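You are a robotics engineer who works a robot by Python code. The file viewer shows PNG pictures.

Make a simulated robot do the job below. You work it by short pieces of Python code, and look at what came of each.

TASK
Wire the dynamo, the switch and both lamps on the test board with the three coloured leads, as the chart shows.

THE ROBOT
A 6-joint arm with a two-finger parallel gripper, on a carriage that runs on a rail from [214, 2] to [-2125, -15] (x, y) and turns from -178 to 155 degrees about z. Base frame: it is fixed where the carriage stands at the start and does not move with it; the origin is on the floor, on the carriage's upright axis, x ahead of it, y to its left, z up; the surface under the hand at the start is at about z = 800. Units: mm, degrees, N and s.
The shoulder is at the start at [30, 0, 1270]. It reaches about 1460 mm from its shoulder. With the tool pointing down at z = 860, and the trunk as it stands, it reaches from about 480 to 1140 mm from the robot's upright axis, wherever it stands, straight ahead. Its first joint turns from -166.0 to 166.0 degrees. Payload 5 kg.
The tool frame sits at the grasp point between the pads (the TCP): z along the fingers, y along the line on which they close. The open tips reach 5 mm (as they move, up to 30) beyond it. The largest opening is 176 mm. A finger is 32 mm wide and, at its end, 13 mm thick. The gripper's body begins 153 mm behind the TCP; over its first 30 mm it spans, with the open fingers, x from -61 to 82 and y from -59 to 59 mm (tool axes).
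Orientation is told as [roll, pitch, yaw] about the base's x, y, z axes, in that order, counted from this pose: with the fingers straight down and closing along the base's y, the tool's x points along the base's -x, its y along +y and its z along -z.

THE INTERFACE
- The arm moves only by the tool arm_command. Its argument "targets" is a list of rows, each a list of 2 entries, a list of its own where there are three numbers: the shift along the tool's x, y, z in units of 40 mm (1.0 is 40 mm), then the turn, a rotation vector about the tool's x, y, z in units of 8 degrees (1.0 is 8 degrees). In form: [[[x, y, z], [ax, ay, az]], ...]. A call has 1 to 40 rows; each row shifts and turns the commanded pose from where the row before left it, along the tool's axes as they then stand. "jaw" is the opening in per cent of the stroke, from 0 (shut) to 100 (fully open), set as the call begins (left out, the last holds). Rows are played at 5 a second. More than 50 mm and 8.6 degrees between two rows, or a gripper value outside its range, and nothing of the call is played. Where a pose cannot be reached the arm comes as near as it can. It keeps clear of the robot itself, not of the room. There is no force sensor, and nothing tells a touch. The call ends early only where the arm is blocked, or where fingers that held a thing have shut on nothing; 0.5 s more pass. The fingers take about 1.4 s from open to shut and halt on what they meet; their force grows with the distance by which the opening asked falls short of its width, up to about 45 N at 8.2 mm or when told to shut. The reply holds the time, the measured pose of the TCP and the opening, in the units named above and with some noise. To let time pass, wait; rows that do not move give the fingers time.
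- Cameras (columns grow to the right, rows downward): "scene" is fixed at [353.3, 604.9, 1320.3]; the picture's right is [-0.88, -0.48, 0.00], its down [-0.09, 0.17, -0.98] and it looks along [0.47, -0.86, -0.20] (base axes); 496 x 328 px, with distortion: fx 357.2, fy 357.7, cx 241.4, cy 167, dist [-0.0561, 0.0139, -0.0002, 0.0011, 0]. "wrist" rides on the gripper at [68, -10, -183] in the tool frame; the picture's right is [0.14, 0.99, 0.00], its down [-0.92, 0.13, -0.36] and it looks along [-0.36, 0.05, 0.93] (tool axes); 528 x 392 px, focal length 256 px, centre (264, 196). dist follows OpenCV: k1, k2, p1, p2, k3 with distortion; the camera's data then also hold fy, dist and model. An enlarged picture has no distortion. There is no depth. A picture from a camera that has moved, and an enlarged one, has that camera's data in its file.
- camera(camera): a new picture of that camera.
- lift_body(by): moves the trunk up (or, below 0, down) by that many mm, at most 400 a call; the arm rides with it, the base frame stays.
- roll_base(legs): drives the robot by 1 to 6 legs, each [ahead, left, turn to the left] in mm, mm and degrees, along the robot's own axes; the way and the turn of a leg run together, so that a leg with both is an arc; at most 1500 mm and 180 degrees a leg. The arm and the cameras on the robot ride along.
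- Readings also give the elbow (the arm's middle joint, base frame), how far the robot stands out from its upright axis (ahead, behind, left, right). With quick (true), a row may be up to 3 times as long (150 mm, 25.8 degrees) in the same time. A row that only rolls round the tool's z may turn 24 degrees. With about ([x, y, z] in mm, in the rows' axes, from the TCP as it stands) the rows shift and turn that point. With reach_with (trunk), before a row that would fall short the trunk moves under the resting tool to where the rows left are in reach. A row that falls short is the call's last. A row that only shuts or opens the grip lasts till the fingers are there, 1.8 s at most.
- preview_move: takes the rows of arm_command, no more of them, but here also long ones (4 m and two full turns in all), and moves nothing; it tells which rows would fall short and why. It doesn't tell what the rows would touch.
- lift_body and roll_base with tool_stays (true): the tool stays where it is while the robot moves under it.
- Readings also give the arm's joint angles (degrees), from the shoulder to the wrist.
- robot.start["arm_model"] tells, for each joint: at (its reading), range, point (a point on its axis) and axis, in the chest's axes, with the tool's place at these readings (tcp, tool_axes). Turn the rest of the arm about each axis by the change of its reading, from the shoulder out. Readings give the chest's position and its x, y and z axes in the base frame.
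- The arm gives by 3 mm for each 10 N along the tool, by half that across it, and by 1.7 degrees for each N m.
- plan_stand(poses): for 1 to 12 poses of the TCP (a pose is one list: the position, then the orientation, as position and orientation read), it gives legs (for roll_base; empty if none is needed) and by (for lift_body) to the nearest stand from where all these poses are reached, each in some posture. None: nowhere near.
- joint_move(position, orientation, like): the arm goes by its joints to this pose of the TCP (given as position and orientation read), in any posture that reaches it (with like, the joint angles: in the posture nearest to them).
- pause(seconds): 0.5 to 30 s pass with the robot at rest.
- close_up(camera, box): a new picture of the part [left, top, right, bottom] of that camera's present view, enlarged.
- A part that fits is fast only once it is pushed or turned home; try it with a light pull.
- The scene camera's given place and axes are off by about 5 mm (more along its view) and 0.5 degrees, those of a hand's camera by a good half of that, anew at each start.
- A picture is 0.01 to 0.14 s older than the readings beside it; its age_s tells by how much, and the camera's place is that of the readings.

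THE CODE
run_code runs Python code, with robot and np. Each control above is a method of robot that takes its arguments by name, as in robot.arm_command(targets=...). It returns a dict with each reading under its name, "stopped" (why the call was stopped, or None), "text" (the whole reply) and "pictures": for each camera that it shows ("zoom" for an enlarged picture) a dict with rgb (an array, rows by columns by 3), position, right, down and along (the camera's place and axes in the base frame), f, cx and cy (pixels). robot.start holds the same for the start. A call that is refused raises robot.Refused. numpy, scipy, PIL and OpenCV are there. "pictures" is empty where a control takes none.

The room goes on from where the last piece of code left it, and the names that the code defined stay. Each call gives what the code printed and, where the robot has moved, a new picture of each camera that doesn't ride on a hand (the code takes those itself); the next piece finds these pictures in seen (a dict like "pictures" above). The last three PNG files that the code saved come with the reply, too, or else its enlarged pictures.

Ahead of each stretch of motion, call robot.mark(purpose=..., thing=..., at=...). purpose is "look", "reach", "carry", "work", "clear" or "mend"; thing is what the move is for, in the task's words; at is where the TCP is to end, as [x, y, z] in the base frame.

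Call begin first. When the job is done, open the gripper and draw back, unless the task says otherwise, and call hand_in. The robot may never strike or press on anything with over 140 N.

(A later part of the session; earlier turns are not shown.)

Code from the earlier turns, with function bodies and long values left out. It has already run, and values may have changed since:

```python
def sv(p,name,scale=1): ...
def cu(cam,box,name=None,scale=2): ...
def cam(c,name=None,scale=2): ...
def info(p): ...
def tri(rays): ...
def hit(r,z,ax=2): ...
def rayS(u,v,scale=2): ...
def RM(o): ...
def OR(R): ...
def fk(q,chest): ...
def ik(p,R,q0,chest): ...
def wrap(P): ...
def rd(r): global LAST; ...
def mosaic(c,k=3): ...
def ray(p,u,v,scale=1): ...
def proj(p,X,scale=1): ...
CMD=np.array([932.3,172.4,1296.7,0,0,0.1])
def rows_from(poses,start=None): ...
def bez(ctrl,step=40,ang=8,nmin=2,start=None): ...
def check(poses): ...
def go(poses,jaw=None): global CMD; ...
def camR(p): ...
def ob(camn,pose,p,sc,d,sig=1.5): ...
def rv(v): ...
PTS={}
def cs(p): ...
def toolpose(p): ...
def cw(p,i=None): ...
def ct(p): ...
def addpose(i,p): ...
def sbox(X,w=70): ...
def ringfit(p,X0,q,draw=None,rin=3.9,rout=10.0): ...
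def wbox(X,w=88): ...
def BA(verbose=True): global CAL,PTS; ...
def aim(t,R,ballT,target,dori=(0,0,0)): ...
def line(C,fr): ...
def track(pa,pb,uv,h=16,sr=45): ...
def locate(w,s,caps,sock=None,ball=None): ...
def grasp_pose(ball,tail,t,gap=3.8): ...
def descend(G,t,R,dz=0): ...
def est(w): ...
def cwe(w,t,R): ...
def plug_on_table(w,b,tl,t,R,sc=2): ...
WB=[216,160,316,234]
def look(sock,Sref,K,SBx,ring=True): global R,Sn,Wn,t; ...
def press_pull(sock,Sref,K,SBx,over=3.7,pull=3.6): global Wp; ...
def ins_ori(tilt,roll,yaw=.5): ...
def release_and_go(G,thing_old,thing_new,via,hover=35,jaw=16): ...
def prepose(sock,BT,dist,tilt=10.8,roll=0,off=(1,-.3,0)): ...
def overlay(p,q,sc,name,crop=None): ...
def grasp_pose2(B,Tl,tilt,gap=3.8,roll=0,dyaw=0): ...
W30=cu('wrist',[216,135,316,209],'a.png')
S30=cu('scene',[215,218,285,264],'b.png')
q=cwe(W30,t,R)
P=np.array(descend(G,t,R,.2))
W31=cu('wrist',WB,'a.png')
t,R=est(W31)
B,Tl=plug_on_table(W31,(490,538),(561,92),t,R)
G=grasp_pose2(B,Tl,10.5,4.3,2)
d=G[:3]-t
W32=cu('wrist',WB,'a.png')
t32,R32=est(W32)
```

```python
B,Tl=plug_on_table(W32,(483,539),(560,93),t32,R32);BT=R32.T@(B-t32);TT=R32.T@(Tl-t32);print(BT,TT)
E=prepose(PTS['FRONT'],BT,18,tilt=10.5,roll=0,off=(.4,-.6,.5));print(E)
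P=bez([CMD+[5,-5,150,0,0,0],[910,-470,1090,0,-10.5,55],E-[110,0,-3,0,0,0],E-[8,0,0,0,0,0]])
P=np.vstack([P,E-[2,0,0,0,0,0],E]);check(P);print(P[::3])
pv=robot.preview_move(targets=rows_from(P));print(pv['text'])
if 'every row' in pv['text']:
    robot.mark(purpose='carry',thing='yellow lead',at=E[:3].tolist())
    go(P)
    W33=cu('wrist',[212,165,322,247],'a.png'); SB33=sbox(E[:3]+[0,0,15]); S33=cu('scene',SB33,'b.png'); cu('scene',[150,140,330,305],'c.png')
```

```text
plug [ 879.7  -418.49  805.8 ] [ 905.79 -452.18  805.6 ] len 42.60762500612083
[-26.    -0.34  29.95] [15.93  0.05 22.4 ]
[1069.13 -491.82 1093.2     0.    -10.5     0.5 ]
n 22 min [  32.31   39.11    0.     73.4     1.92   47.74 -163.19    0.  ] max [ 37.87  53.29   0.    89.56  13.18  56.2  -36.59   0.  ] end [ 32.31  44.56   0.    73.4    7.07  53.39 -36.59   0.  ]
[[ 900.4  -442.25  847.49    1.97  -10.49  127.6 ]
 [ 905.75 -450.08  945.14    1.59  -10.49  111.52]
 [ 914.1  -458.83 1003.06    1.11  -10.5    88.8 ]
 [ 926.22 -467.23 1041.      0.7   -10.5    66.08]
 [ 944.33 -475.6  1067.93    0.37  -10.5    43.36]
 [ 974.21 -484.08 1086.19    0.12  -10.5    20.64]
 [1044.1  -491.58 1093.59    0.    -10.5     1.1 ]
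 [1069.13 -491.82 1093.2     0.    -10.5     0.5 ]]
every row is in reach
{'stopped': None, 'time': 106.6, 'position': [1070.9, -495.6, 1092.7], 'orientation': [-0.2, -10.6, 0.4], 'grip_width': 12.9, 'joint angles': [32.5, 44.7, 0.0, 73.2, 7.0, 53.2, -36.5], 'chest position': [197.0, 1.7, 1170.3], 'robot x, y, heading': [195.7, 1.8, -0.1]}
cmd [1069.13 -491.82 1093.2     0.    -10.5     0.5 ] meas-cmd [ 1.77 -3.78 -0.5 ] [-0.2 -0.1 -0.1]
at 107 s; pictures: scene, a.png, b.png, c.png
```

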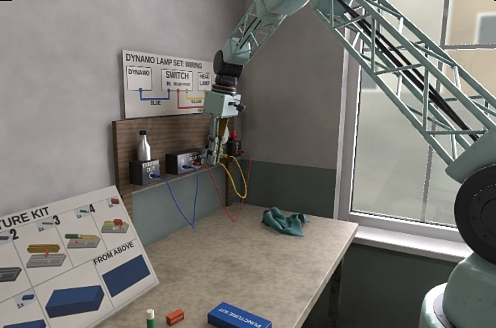

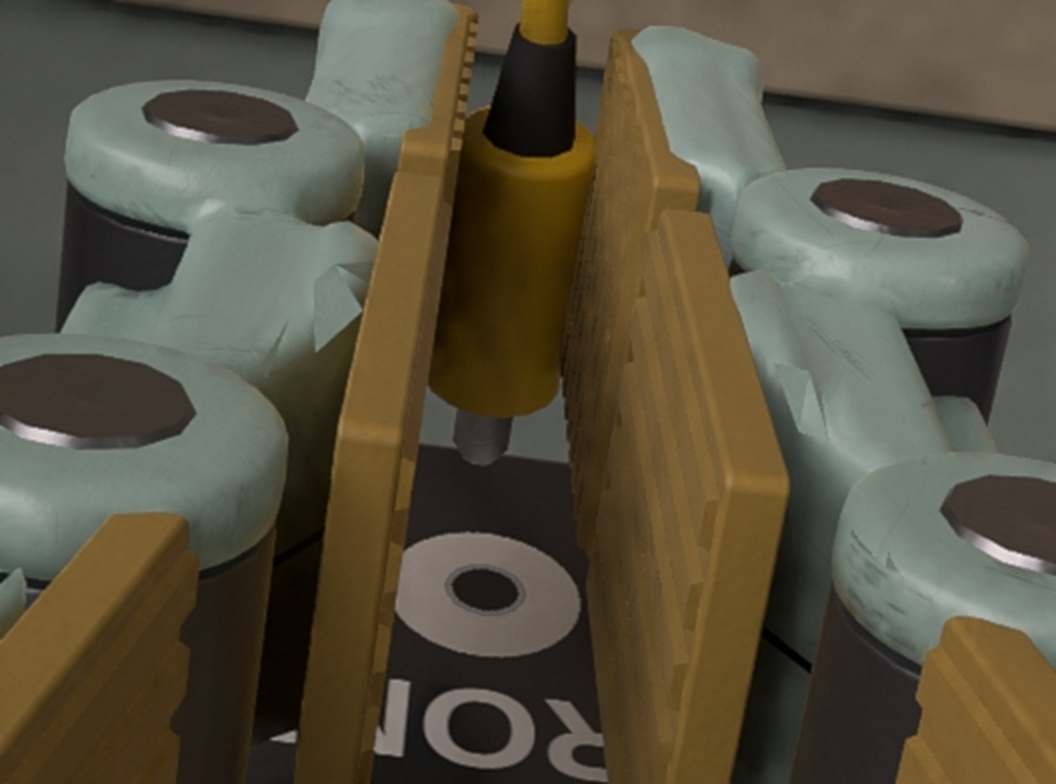

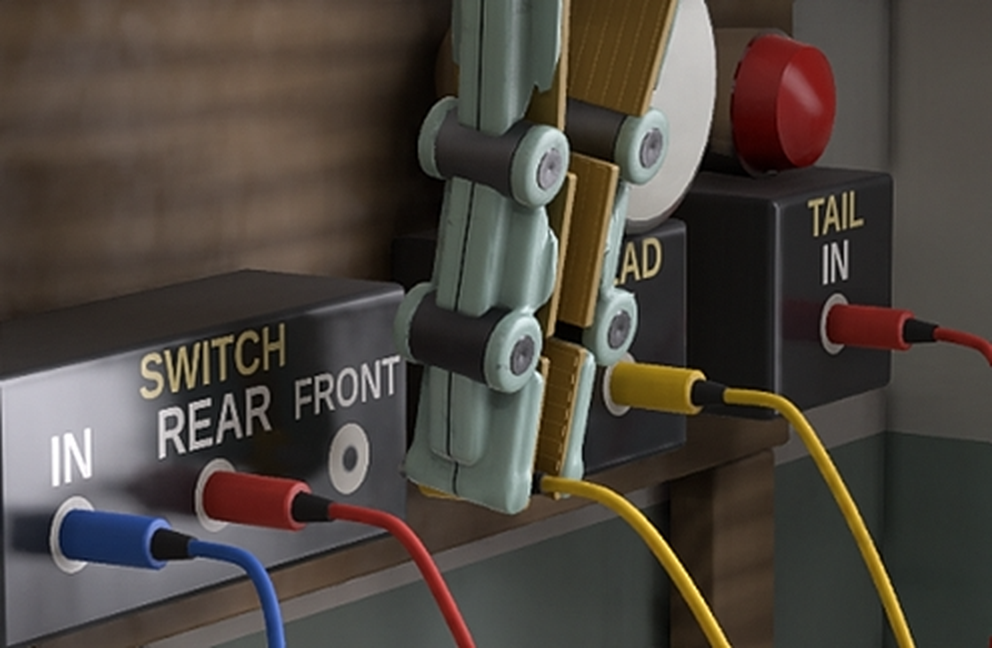

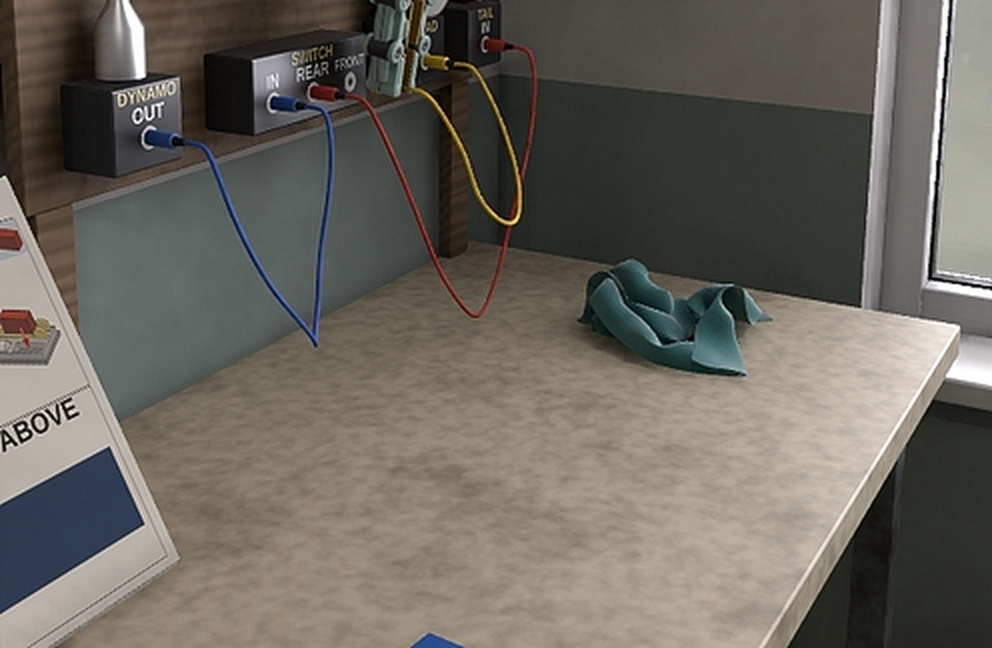

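```python
addpose(33,W33)
K33={'T:k1+':(523,355),'T:k1-':(620,328),'T:k2+':(550,170),'T:k2-':(652,148)}
ob('s',33,S33,2,{**K33,'T:y1t':(542,484)});ob('w',33,W33,2,{'T:y1t':(545,34)},2)
uv,rr,e=ringfit(W33,PTS['FRONT'],cw(W33),rin=3.2,rout=9.4);print(uv*2,rr,e);ob('w',33,W33,1,{'FRONT':uv},.5)
BA(['FRONT','T:y1t'])
BT=hit(ray(ct(W33),481,438,2),29.95+(PTS['T:y1t'][2]-22.4)*.6);print(BT)
t,R=CAL['pz'][33];e=PTS['FRONT']-t-R@BT;print(t,OR(R),'sock-ball',e,R@(BT-PTS['T:y1t']))
if np.hypot(e[1],e[2])<4 and 14<e[0]<22:
    robot.mark(purpose='work',thing='yellow lead into switch FRONT',at=[1095,-492,1094])
    D=e[0]-5
    go([CMD+[D*f,e[1]*.7,e[2]*.7,0,0,0] for f in (.42,.78,.95,1)])
    look('FRONT',S33,K33,SB33)
```

```text
pose 33 [-0.95  1.46 -0.17] [-0.06 -0.07  0.03]
[484.46 589.19] [3.21 9.32] 0.1061545728692761
rms 0.48830547997547646 cal [ 3.84 -6.52  0.79 -0.01  0.77  0.21  1.29 -0.77  1.12  0.36 -0.04 -0.09
 15.7   4.12 29.28] 
sd [0.93 0.75 1.01 0.04 0.05 0.04 0.31 0.28 0.66 0.06 0.06 0.05 0.16 0.67
 0.72]
 big ('s', 18, 'T:r2b') [-1.92 -1.21]
FRONT [1118.49 -492.34 1069.03] [0.33 0.34 0.73]
T:y1t [15.92 -0.15 22.58] [0.26 0.21 0.82]
lastpose corr [-0.06 -0.34 -0.05 -0.   -0.02 -0.  ]
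[-25.91  -0.05  30.06]
[1070.37 -495.2  1092.57] [ -0.23 -10.66   0.41] sock-ball [17.09  2.82  1.21] [42.5   0.38  0.39]
{'stopped': None, 'time': 107.8, 'position': [1082.9, -490.7, 1093.7], 'orientation': [-0.2, -10.6, 0.4], 'grip_width': 12.9, 'joint angles': [31.9, 45.4, 0.0, 71.5, 6.8, 54.1, -35.7], 'chest position': [197.0, 1.6, 1170.3], 'robot x, y, heading': [195.8, 1.8, -0.1]}
cmd [1081.23 -489.85 1094.05    0.    -10.5     0.5 ] meas-cmd [ 1.67 -0.85 -0.35] [-0.2 -0.1 -0.1]
ring [461.53 580.04] [3.16 9.57] 0.08
tool [1082.74 -490.96 1093.55] [ -0.21 -10.67   0.45] vs read [-0.57 -0.3   0.51] maxres 1.1 tool-cmd [ 1.51 -1.12 -0.49]
sock-ball [ 4.72 -1.46  0.22]
at 108 s; pictures: scene, a.png, b.png
```

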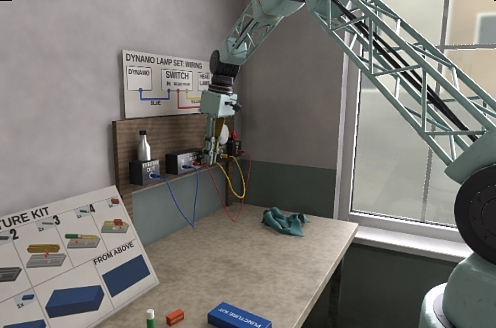

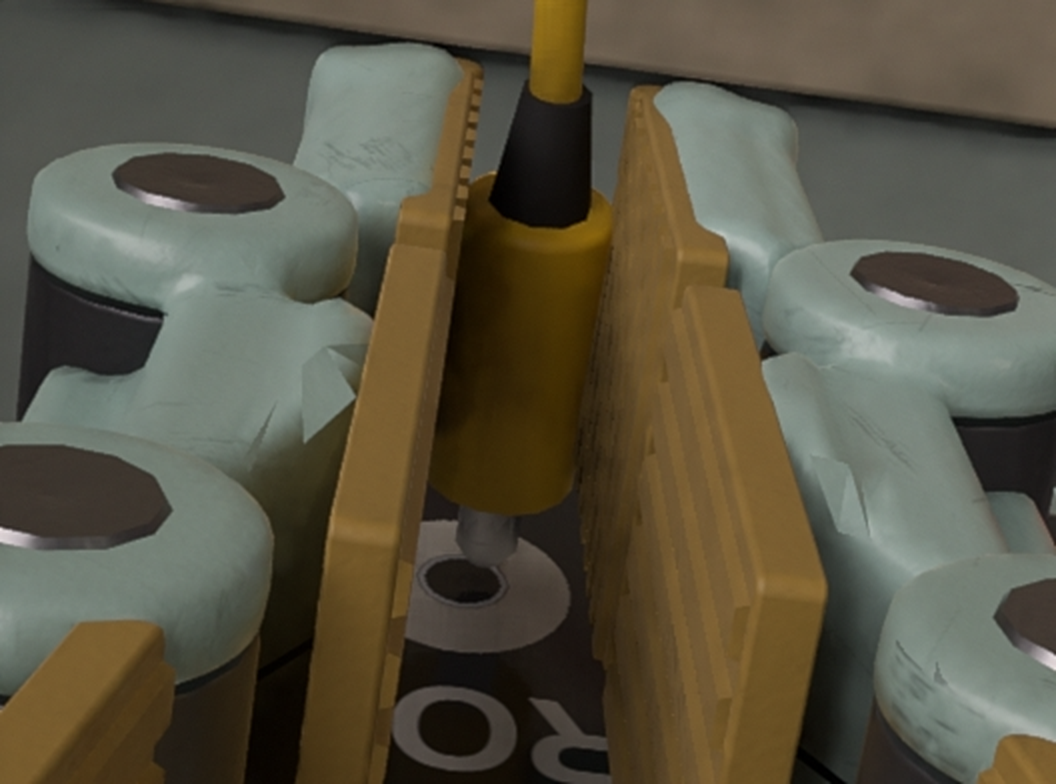

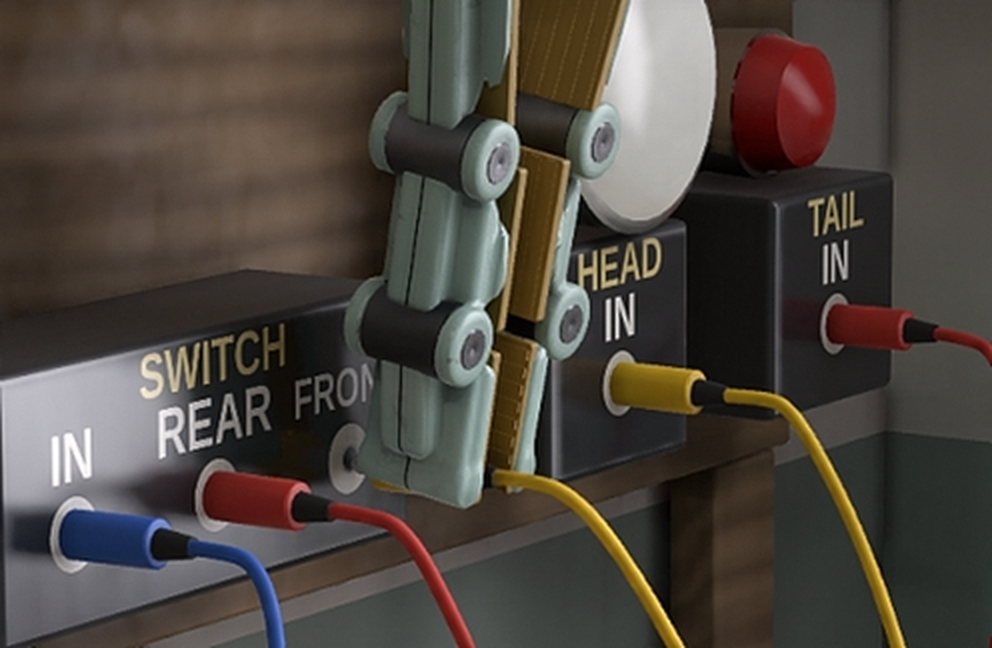

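```python
go([CMD+[d,-1.35,.25,0,0,0] for d in (1,3.5,6)])
look('FRONT',S33,K33,SB33,False)
e=PTS['FRONT']-t-R@BT
if e[0]<.7 and np.hypot(e[1],e[2]+.2)<.8:
    press_pull('FRONT',S33,K33,SB33,over=3.9,pull=3.4)
```

```text
{'stopped': None, 'time': 108.8, 'position': [1087.2, -493.6, 1094.8], 'orientation': [0.1, -10.3, 0.4], 'grip_width': 12.9, 'joint angles': [31.8, 46.1, 0.0, 69.8, 6.6, 55.5, -35.4], 'chest position': [196.8, 1.6, 1170.3], 'robot x, y, heading': [195.7, 1.8, -0.1]}
cmd [1087.23 -491.2  1094.3     0.    -10.5     0.5 ] meas-cmd [-0.03 -2.4   0.5 ] [ 0.1  0.2 -0.1]
tool [1088.78 -493.16 1094.33] [ -0.1  -10.27   0.45] vs read [0.58 0.26 0.09] maxres 1.4 tool-cmd [ 1.55 -1.96  0.04]
sock-ball [-1.15  0.68 -0.35]
seat 1094.4295620178743 11.102522995847266
{'stopped': None, 'time': 110.0, 'position': [1093.8, -492.9, 1094.4], 'orientation': [0.1, -9.9, 0.5], 'grip_width': 12.9, 'joint angles': [31.5, 47.0, 0.0, 68.0, 6.3, 56.9, -34.9], 'chest position': [195.7, 1.3, 1169.1], 'robot x, y, heading': [195.7, 1.8, -0.1]}
cmd [1098.33 -491.2  1094.3     0.    -10.5     0.5 ] meas-cmd [-4.53 -1.7   0.1 ] [0.1 0.6 0. ]
tool [1094.93 -492.7  1094.45] [ 0.05 -9.81  0.55] vs read [0.31 0.07 0.03] maxres 1.6 tool-cmd [-3.4  -1.5   0.16]
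sock-ball [-7.1   0.09 -0.22]
{'stopped': None, 'time': 110.7, 'position': [1093.4, -492.8, 1094.0], 'orientation': [-0.1, -10.6, 0.3], 'grip_width': 12.9, 'joint angles': [31.7, 46.3, 0.0, 69.4, 6.8, 55.3, -35.4], 'chest position': [198.6, 2.6, 1169.7], 'robot x, y, heading': [196.0, 1.8, -0.1]}
cmd [1091.03 -491.2  1094.3     0.    -10.5     0.5 ] meas-cmd [ 2.37 -1.6  -0.3 ] [-0.1 -0.1 -0.2]
tool [1094.6  -492.65 1094.08] [ -0.2  -10.65   0.42] vs read [-0.06 -0.14 -0.11] maxres 1.2 tool-cmd [ 3.58 -1.45 -0.21]
sock-ball [-7.14  0.24 -0.31]
shift of face / plug px [-1.25  3.03] [0.07 0.13]
at 111 s; pictures: scene, c.png, a.png, b.png
```

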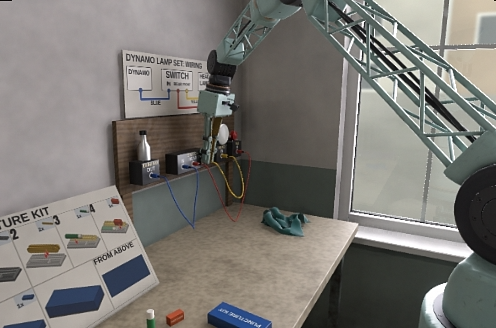

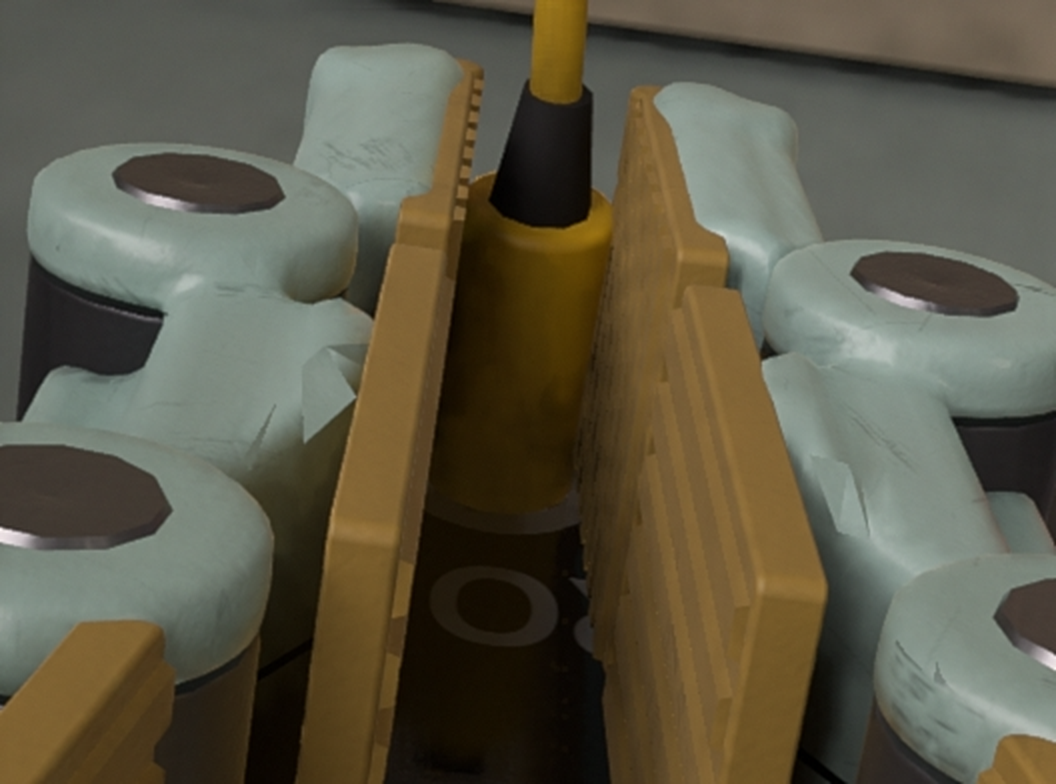

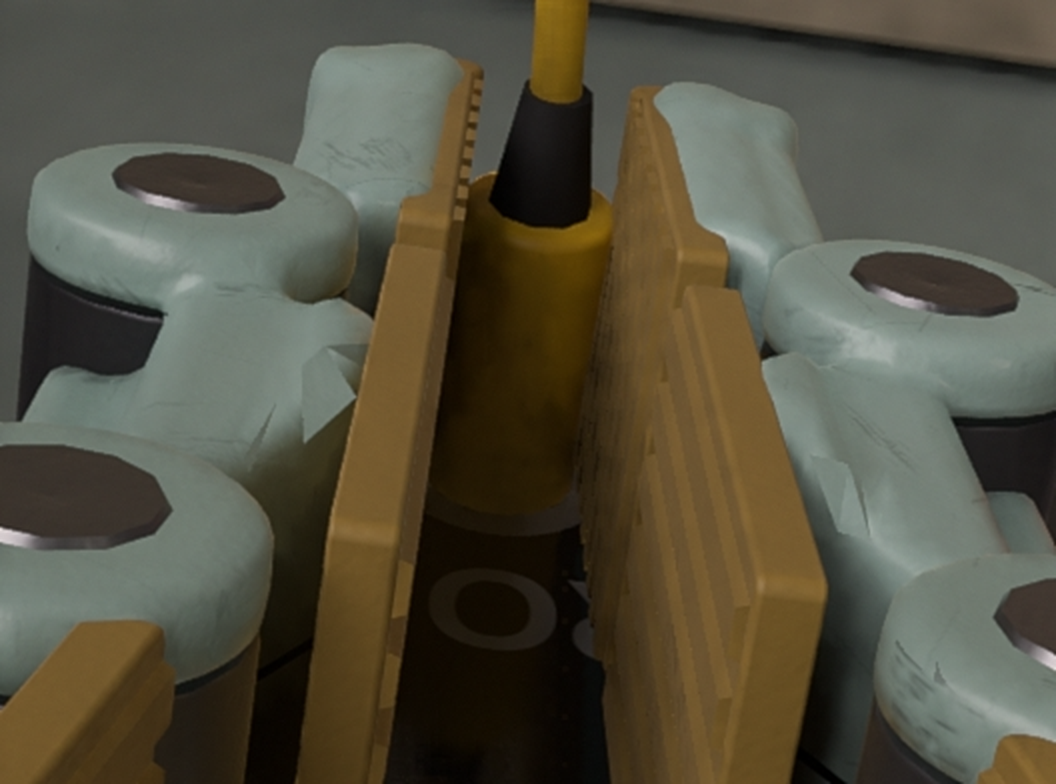

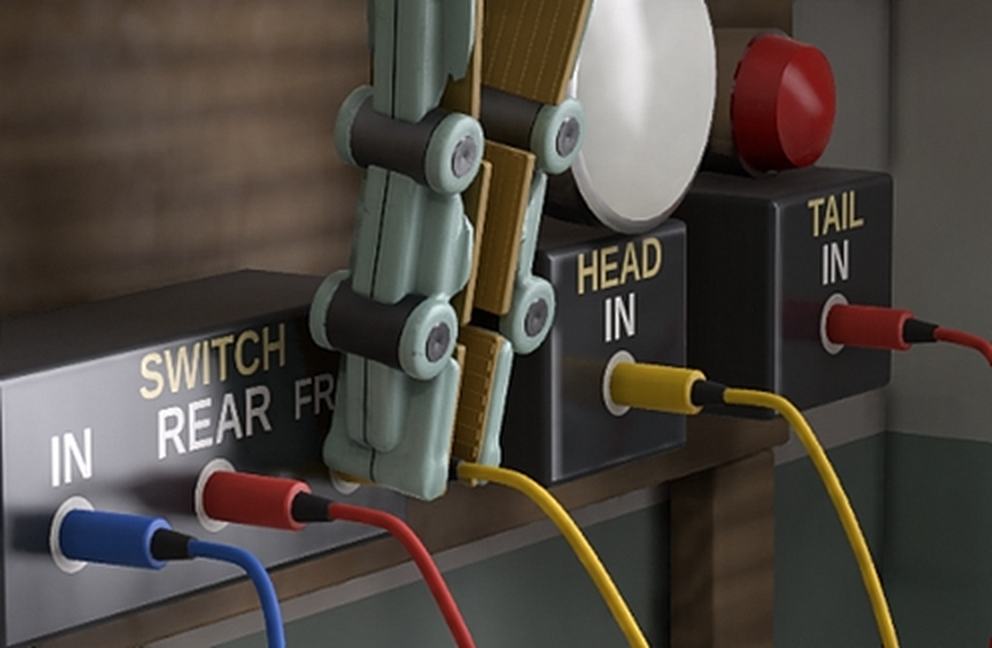

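```python
robot.mark(purpose='clear',thing='yellow lead',at=[850,-480,1190])
go([CMD+[2.2,0,0,0,0,0]],jaw=16)
up=-RM(CMD[3:])[:,2]
A=CMD+np.r_[up*12,0,0,0];Bq=CMD+np.r_[up*32+[-8,0,0],0,0,0]
P=np.vstack([A,Bq,bez([Bq+[-35,0,50,0,0,0],[850,-480,1190,0,-10.5,0]],start=Bq)])
go(P,jaw=60)
cu('scene',[115,45,265,240],'a.png',2)
SZ=cu('scene',[128,132,256,200],'b.png',2)
MZ=mosaic('wrist');sv(MZ,'c.png')
```

```text
{'stopped': None, 'time': 111.4, 'position': [1094.1, -492.8, 1094.2], 'orientation': [0.0, -10.2, 0.3], 'grip_width': 28.4, 'joint angles': [31.6, 46.6, 0.0, 68.8, 6.5, 56.1, -35.0], 'chest position': [198.1, 2.6, 1169.8], 'robot x, y, heading': [195.7, 1.8, -0.1]}
cmd [1093.23 -491.2  1094.3     0.    -10.5     0.5 ] meas-cmd [ 0.87 -1.6  -0.1 ] [ 0.   0.3 -0.2]
{'stopped': None, 'time': 113.9, 'position': [851.6, -477.2, 1188.1], 'orientation': [0.1, -11.0, -0.4], 'grip_width': 105.4, 'joint angles': [40.6, 25.6, 0.0, 97.8, 9.5, 48.7, -46.1], 'chest position': [198.2, 2.8, 1169.7], 'robot x, y, heading': [195.8, 1.8, -0.1]}
cmd [ 850.  -480.  1190.     0.   -10.5    0. ] meas-cmd [ 1.6  2.8 -1.9] [ 0.1 -0.5 -0.4]
at 114 s; pictures: scene, a.png, b.png, c.png
```

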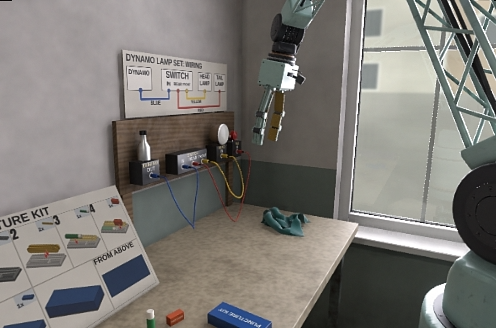

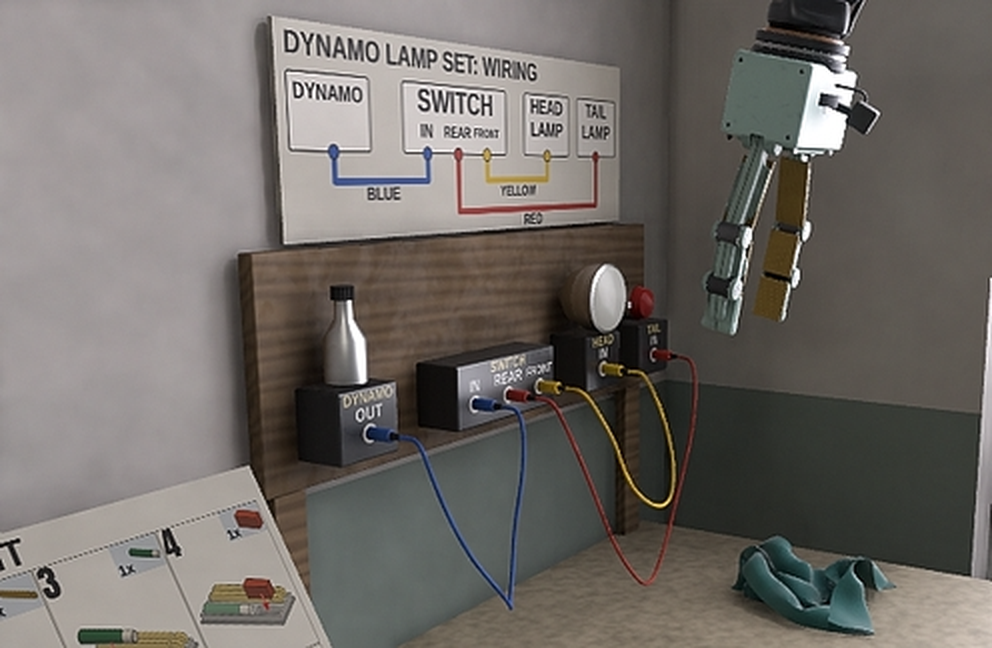

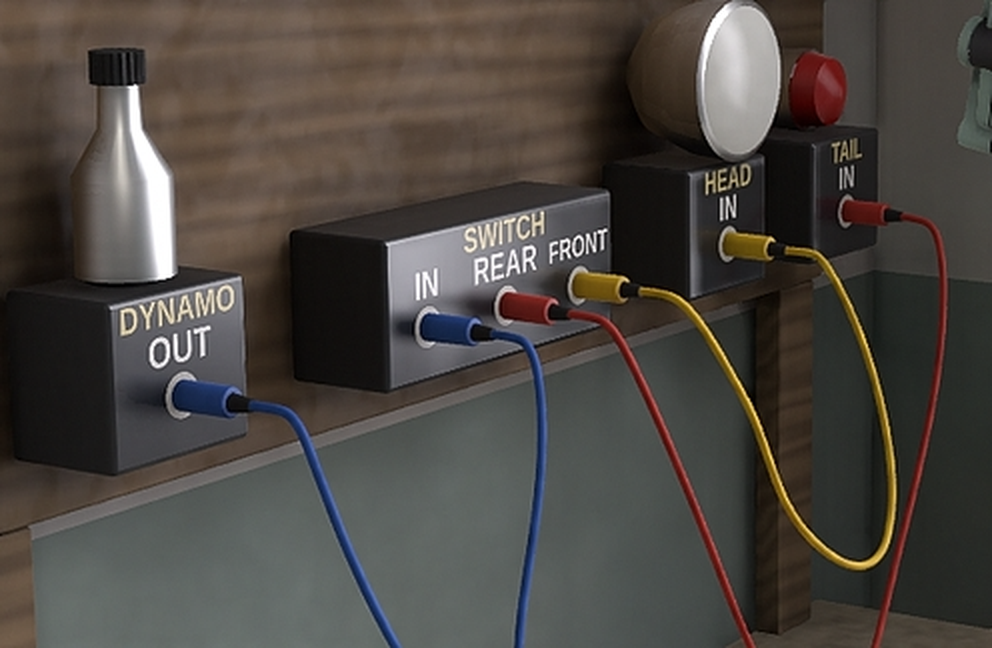

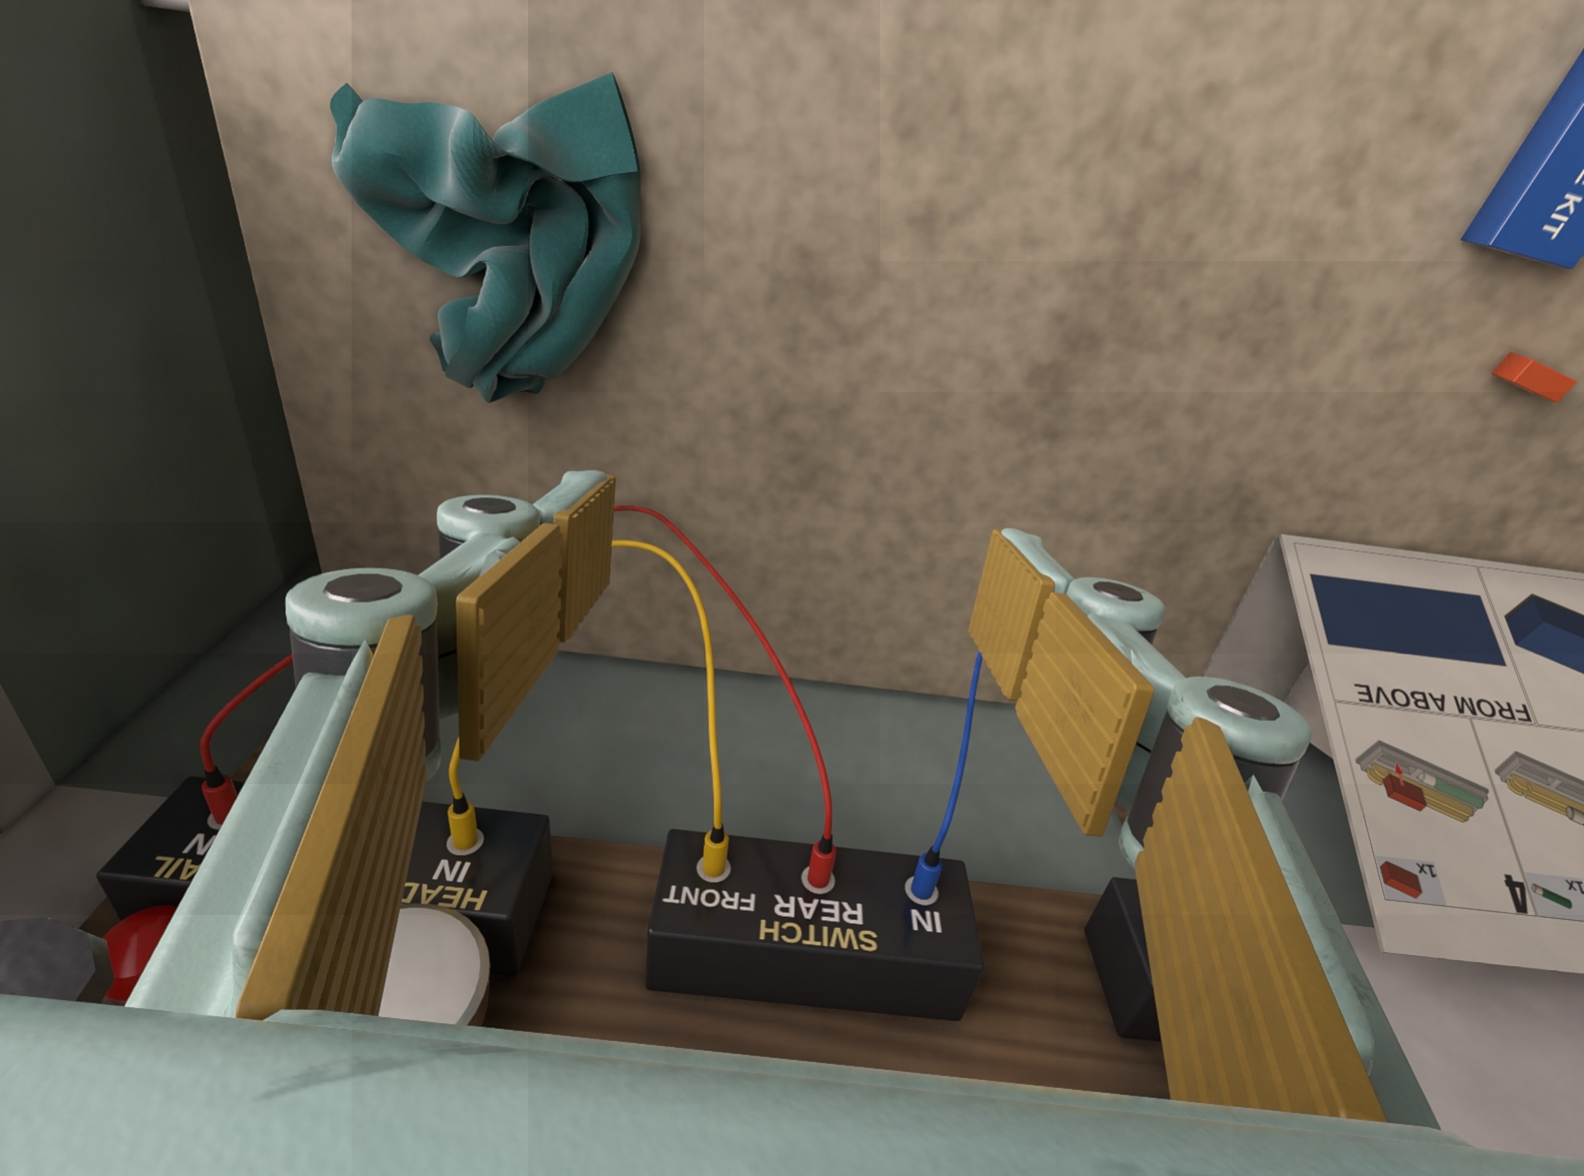

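Request:
hand_in()

```text
Handed in.
```

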